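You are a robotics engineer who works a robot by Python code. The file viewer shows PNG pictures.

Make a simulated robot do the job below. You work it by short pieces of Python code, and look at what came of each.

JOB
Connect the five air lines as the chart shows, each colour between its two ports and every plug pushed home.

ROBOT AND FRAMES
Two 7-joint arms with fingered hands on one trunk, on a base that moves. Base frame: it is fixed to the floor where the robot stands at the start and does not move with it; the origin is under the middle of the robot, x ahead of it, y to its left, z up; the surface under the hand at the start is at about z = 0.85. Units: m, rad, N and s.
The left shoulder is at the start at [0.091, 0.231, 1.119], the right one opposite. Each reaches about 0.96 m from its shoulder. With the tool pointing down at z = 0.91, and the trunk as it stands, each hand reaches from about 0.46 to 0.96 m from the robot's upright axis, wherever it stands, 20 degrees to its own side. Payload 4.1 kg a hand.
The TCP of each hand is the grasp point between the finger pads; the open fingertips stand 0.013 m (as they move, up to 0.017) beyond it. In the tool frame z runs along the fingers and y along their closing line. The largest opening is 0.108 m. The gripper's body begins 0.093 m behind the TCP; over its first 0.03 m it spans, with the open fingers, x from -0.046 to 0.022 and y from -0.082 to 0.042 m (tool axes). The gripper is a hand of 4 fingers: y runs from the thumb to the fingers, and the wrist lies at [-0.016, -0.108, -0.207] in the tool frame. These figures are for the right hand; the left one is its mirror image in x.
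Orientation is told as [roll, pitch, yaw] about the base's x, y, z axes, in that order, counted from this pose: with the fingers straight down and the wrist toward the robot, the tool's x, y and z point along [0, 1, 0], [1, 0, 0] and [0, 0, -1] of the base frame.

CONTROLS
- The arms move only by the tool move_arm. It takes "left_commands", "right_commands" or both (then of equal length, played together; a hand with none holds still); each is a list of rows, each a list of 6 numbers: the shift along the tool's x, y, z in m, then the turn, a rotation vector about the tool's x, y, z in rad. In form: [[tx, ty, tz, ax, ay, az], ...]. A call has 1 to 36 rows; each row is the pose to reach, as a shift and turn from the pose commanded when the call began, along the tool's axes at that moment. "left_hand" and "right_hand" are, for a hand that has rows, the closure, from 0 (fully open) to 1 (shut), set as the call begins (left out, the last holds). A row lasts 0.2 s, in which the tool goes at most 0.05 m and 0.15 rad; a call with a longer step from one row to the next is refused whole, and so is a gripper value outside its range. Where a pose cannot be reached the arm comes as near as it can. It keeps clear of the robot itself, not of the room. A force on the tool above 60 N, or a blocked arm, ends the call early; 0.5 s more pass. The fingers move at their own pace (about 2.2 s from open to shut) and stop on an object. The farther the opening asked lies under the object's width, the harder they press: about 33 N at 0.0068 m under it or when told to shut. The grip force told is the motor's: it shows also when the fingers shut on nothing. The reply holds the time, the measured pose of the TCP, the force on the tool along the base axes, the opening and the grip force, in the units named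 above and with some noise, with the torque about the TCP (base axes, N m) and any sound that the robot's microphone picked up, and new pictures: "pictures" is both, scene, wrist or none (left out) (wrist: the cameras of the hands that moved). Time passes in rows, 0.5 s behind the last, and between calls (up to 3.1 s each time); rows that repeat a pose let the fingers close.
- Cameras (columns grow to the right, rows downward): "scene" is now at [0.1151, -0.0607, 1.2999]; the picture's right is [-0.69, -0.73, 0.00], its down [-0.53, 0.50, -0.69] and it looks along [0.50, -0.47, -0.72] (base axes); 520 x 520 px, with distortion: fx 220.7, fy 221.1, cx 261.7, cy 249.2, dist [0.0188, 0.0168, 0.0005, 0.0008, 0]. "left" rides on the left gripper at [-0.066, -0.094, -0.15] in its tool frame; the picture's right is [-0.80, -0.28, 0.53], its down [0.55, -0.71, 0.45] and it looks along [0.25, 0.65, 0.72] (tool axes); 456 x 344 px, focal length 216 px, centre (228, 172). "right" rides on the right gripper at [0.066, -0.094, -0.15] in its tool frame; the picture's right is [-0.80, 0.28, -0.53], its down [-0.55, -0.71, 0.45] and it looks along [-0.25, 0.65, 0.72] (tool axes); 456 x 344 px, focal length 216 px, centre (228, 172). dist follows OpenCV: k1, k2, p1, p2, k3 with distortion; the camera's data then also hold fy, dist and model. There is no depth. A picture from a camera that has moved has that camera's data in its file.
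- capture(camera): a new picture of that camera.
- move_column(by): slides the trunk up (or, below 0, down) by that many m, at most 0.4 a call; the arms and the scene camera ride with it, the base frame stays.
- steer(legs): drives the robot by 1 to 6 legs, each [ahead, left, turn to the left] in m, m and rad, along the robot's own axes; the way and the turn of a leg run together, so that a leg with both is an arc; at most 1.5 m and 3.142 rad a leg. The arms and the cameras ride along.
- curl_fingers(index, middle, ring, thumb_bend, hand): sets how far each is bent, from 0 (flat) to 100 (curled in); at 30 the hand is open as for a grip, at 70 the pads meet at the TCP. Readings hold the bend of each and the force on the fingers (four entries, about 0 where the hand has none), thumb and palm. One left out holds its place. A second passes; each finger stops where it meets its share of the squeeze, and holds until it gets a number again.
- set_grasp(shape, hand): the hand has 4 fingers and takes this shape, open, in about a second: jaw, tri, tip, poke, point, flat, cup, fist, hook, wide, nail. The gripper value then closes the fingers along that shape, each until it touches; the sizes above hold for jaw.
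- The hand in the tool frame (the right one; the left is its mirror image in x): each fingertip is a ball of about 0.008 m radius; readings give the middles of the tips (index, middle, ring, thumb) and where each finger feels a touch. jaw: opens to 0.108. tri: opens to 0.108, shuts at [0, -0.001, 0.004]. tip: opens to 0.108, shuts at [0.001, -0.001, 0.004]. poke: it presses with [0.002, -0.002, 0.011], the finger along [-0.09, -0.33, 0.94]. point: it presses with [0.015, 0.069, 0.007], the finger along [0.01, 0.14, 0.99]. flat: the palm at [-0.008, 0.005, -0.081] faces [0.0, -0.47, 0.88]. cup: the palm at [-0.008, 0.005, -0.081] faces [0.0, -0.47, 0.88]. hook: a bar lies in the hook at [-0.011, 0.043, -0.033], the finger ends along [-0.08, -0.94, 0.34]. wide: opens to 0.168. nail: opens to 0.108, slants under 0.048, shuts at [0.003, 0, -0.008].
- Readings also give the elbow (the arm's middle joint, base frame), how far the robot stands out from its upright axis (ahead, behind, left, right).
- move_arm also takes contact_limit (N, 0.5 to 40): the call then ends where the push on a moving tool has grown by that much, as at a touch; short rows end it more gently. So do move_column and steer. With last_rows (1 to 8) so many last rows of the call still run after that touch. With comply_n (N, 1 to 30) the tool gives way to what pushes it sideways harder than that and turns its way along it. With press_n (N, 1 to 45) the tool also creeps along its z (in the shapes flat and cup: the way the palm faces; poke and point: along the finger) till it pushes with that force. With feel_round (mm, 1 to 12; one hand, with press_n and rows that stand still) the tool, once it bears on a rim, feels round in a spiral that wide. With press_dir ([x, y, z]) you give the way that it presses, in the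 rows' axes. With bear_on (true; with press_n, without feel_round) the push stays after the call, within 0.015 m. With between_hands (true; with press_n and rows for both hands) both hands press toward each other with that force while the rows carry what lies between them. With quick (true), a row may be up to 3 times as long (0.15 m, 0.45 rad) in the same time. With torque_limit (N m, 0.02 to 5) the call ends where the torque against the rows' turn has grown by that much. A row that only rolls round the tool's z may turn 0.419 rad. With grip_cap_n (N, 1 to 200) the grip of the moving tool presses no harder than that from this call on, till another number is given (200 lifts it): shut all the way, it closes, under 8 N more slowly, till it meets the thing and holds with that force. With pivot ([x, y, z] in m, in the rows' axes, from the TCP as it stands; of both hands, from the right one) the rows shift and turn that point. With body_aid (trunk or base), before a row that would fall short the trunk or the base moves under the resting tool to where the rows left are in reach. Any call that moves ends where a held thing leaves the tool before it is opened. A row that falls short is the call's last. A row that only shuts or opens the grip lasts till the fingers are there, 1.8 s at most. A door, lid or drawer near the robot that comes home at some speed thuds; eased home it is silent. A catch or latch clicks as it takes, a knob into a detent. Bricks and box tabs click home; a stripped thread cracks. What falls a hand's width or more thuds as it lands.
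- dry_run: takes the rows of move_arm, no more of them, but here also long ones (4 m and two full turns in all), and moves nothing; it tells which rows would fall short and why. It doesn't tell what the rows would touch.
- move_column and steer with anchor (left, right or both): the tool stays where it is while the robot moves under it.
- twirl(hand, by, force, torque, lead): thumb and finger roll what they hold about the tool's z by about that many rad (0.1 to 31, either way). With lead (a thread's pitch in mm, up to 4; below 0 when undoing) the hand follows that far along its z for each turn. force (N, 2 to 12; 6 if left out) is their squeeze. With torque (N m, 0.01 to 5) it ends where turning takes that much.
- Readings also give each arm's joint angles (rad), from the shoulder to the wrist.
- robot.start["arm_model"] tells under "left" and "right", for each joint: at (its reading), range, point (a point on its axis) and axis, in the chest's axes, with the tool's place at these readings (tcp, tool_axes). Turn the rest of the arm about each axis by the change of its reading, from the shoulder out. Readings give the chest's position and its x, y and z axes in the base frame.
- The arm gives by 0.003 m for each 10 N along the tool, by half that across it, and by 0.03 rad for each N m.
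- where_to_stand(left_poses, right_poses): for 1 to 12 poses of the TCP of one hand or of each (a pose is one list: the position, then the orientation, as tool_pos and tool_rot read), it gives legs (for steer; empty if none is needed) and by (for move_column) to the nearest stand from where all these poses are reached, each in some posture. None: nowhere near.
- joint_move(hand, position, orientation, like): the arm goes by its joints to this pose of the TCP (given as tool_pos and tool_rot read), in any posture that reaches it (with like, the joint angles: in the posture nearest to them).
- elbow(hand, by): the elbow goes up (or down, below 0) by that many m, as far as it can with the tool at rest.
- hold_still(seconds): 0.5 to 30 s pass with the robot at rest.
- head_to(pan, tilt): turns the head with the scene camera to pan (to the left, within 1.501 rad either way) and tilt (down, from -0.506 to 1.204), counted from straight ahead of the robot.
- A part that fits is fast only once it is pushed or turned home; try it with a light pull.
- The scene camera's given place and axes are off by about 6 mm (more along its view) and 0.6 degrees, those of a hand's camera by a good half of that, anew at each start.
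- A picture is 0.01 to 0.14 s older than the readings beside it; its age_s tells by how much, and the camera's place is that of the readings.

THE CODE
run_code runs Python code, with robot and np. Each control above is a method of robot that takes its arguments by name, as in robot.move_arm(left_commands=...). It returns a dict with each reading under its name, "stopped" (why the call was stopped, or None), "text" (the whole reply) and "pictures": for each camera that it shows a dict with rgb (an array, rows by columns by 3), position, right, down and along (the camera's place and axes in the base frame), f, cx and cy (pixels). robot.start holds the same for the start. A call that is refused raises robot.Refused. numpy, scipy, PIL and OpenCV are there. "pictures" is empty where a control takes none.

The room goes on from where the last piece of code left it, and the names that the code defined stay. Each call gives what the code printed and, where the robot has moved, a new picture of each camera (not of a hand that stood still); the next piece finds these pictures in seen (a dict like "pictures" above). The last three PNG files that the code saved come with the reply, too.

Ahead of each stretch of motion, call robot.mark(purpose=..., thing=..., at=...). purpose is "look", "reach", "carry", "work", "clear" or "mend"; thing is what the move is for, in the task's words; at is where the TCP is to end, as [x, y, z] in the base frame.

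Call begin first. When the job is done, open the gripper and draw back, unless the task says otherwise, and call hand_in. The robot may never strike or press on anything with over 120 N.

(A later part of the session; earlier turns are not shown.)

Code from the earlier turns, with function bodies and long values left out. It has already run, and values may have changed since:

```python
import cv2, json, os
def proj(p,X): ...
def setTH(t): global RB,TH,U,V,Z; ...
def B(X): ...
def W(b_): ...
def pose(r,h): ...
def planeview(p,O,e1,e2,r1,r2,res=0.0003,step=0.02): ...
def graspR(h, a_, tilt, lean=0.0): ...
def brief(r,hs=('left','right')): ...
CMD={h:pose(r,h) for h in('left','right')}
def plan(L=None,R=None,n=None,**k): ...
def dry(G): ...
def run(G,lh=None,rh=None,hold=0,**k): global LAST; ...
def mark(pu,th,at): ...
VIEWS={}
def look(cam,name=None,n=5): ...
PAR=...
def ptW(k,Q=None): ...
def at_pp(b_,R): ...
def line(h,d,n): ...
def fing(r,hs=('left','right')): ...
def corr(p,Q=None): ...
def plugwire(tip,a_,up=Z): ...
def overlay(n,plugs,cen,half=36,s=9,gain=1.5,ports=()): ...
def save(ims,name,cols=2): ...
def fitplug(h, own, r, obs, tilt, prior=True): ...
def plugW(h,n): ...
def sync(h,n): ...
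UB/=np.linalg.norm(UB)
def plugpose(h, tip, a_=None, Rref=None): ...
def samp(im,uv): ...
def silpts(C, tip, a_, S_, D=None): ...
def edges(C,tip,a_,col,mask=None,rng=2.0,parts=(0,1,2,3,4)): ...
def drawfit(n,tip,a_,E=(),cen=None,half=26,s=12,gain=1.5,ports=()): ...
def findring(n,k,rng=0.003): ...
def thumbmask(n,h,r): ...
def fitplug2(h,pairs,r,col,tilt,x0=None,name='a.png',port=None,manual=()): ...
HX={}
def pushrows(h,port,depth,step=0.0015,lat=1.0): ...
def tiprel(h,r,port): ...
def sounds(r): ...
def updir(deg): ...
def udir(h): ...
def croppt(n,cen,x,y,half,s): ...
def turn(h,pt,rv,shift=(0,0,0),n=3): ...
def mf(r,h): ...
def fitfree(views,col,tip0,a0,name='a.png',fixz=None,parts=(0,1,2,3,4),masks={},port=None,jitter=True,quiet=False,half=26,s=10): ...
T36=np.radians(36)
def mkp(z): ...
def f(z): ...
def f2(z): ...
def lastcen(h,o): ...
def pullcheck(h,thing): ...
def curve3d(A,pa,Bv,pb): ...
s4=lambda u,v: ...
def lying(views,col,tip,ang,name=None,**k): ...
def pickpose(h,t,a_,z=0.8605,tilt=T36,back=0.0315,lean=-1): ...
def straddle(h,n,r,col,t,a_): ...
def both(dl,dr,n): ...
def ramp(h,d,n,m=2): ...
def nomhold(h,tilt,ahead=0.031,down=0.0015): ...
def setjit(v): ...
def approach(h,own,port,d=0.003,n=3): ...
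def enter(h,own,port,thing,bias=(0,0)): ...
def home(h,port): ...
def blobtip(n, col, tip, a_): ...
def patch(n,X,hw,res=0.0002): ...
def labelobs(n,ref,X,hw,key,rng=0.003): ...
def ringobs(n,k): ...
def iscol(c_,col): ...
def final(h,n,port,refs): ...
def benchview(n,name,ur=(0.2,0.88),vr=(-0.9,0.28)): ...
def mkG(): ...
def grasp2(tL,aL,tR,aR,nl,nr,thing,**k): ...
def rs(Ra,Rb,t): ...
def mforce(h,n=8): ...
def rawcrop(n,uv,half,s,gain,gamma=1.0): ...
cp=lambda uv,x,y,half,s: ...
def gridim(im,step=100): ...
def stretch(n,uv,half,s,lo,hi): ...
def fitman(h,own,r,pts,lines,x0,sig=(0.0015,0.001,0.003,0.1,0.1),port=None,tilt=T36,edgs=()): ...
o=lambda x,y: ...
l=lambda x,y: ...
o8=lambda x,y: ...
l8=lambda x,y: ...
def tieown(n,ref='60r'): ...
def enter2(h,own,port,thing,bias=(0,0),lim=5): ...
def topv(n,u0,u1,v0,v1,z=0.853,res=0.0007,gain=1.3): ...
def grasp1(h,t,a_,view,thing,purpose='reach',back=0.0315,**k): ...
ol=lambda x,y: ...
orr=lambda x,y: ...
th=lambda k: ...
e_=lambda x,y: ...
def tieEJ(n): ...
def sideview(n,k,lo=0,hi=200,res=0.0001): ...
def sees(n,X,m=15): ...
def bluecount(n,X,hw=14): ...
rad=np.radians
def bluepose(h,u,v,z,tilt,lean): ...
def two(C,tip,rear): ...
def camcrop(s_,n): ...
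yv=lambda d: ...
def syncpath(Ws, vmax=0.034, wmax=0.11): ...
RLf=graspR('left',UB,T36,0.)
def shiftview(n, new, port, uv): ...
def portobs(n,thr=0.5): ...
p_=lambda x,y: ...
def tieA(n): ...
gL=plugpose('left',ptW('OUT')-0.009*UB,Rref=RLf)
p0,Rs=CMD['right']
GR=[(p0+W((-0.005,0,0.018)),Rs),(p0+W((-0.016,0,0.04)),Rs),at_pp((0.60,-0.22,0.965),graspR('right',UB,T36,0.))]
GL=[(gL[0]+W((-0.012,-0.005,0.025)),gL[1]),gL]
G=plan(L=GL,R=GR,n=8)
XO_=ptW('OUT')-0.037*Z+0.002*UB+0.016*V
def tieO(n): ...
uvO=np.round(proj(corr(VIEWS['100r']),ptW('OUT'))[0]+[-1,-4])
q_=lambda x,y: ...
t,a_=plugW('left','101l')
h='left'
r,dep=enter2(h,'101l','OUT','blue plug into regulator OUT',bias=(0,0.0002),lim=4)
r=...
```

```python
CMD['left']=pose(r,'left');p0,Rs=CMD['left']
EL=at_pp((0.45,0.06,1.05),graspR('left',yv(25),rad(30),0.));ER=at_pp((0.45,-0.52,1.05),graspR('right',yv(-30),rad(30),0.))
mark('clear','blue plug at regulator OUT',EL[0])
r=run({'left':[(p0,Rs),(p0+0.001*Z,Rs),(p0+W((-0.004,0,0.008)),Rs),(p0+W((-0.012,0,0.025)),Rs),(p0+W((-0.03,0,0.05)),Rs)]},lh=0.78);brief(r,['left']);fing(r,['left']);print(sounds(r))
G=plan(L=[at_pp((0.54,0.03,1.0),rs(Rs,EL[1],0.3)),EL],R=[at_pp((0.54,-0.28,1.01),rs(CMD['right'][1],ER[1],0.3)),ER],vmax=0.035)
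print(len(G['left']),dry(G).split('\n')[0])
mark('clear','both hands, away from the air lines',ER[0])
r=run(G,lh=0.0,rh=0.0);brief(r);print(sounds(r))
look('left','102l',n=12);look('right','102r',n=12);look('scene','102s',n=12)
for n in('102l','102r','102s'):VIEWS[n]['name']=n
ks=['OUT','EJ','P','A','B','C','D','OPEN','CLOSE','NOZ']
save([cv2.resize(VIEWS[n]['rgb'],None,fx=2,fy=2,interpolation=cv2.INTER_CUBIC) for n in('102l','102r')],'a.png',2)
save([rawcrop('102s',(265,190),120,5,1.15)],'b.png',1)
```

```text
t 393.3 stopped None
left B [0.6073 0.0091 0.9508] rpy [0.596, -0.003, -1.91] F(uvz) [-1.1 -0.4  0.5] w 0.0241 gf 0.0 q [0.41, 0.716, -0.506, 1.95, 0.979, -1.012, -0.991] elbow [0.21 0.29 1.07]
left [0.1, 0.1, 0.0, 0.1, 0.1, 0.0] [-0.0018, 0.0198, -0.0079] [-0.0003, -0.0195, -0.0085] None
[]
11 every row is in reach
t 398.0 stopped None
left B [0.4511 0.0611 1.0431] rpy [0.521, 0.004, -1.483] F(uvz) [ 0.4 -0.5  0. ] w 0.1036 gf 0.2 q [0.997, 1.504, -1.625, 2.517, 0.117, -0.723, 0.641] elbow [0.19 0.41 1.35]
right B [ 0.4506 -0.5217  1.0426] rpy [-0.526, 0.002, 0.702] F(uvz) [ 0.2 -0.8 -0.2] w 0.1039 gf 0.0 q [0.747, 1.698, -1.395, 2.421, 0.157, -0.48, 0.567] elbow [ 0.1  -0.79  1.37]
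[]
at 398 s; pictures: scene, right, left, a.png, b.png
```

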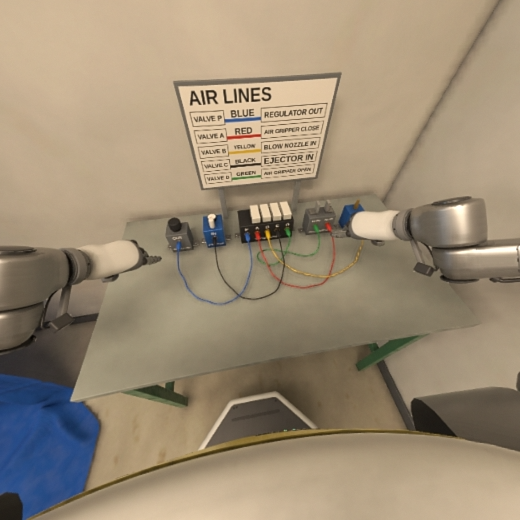

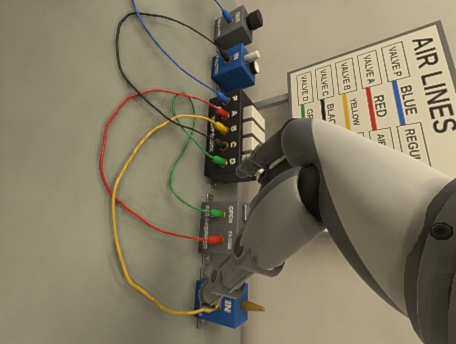

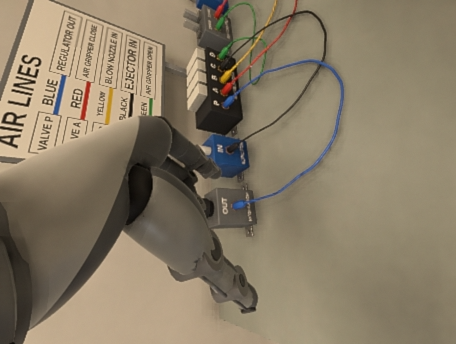

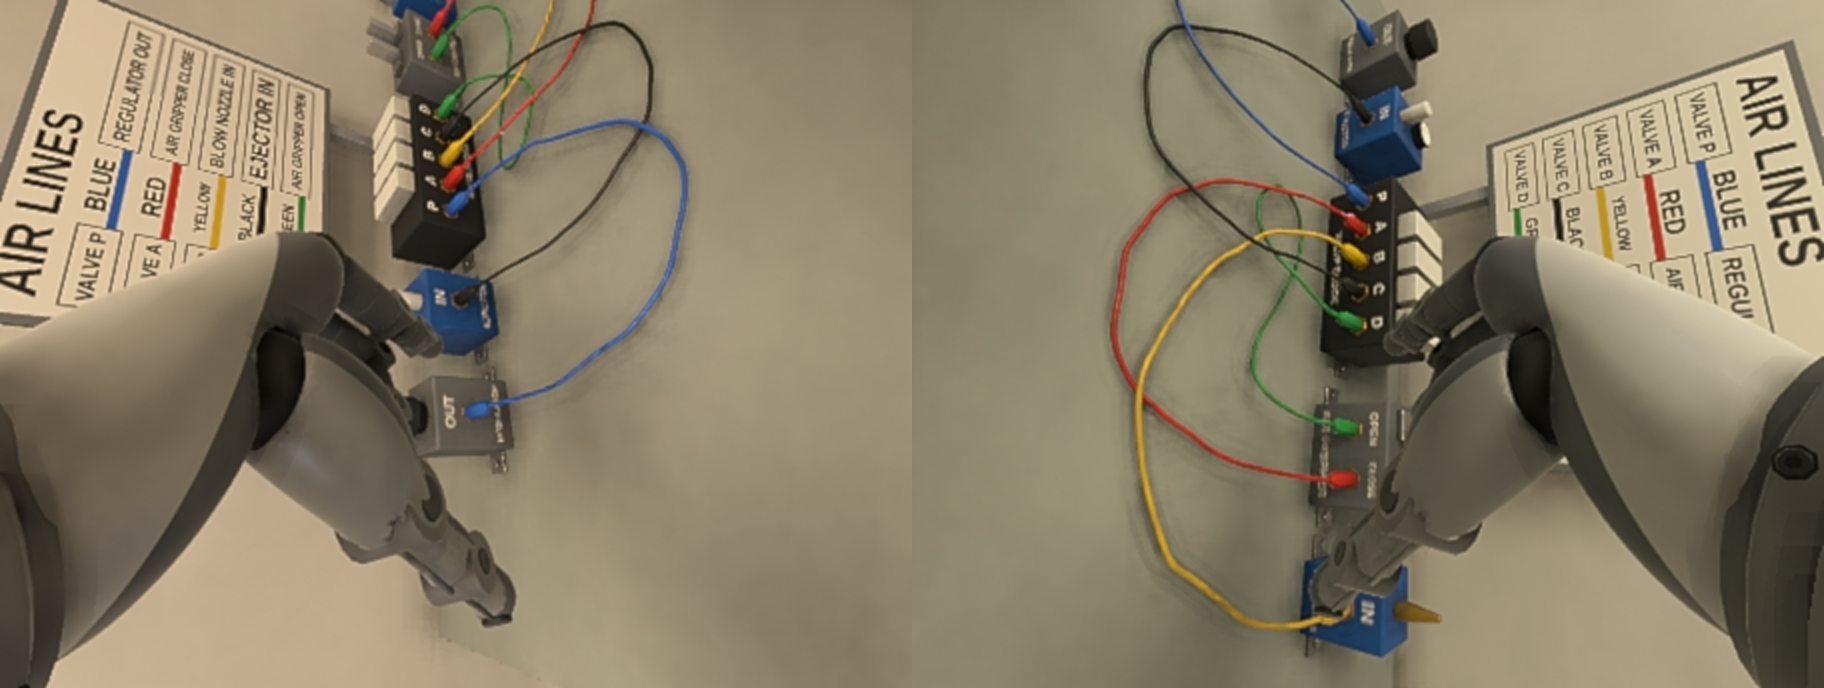

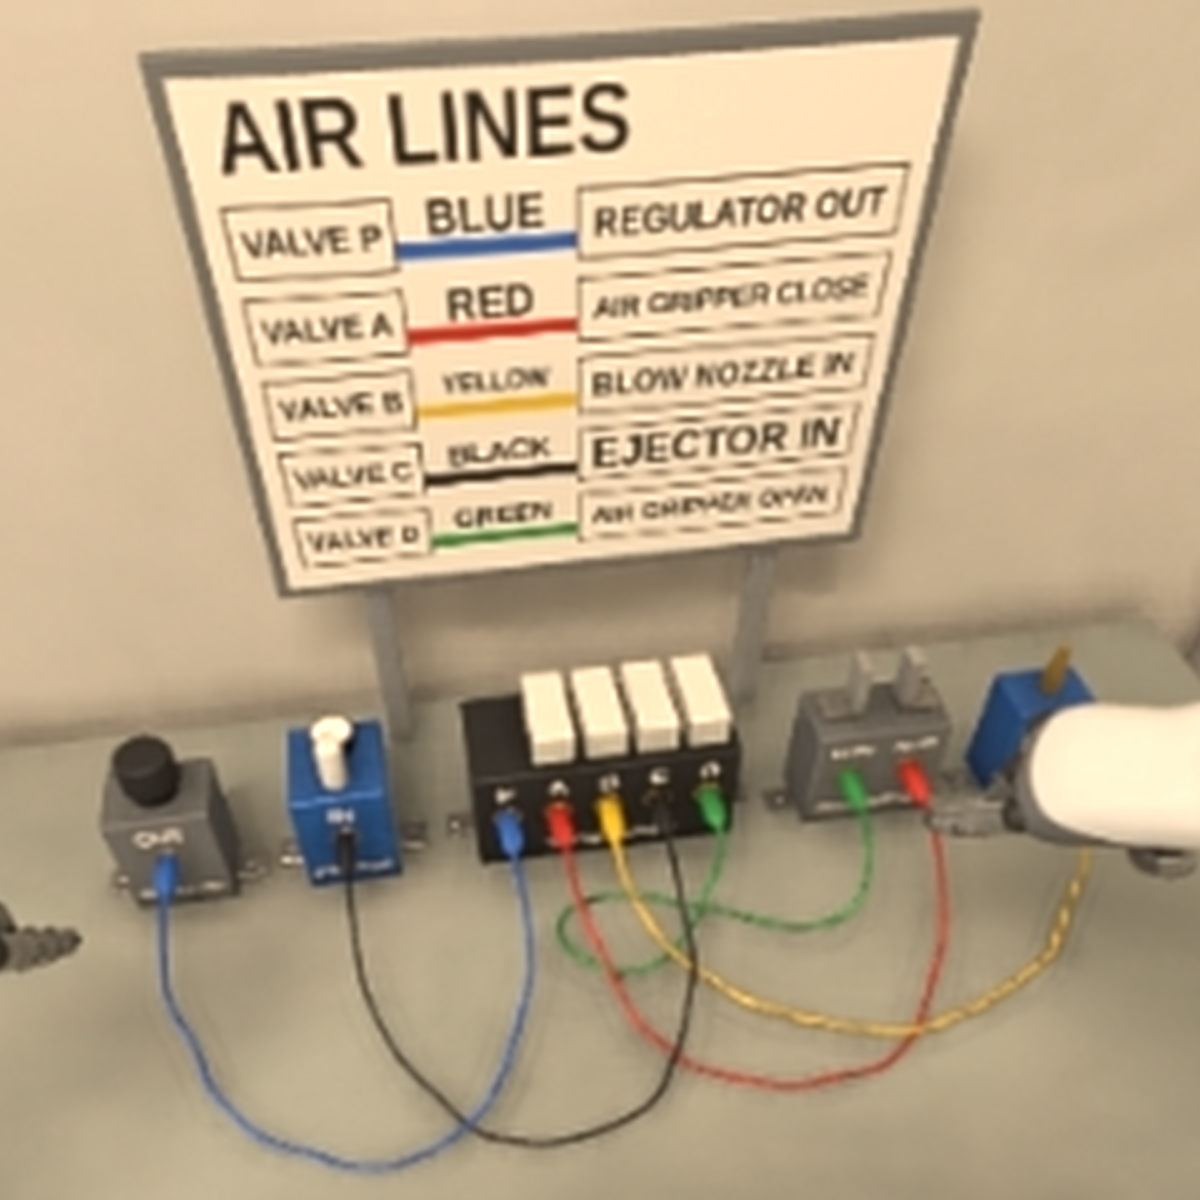

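```python
sel={'OUT':'102r','EJ':'102r','P':'102l','A':'102l','B':'102l','C':'88r','D':'102l','OPEN':'102l','CLOSE':'89r','NOZ':'89r'}
ims=[]
for k,n in sel.items():
    hf=30 if n in('88r','89r') else 15
    im=overlay(n,[(th(k),UB)],ptW(k)-0.015*UB,half=hf,s=300//(2*hf),gain=1.7);cv2.putText(im,k,(200,20),0,0.6,(255,255,0),2);ims.append(im)
save(ims,'a.png',5)
```

```text
at 398 s; pictures: a.png
```

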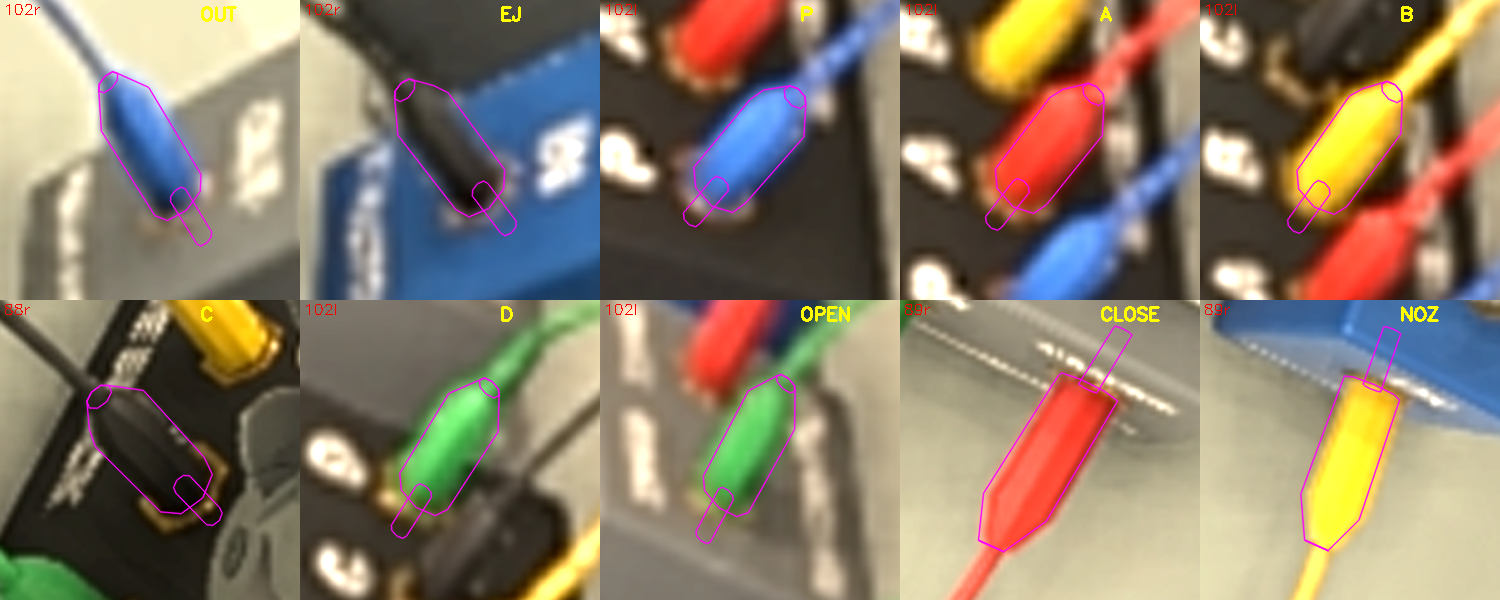

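Request:
hand_in()

```text
Handed in.
```

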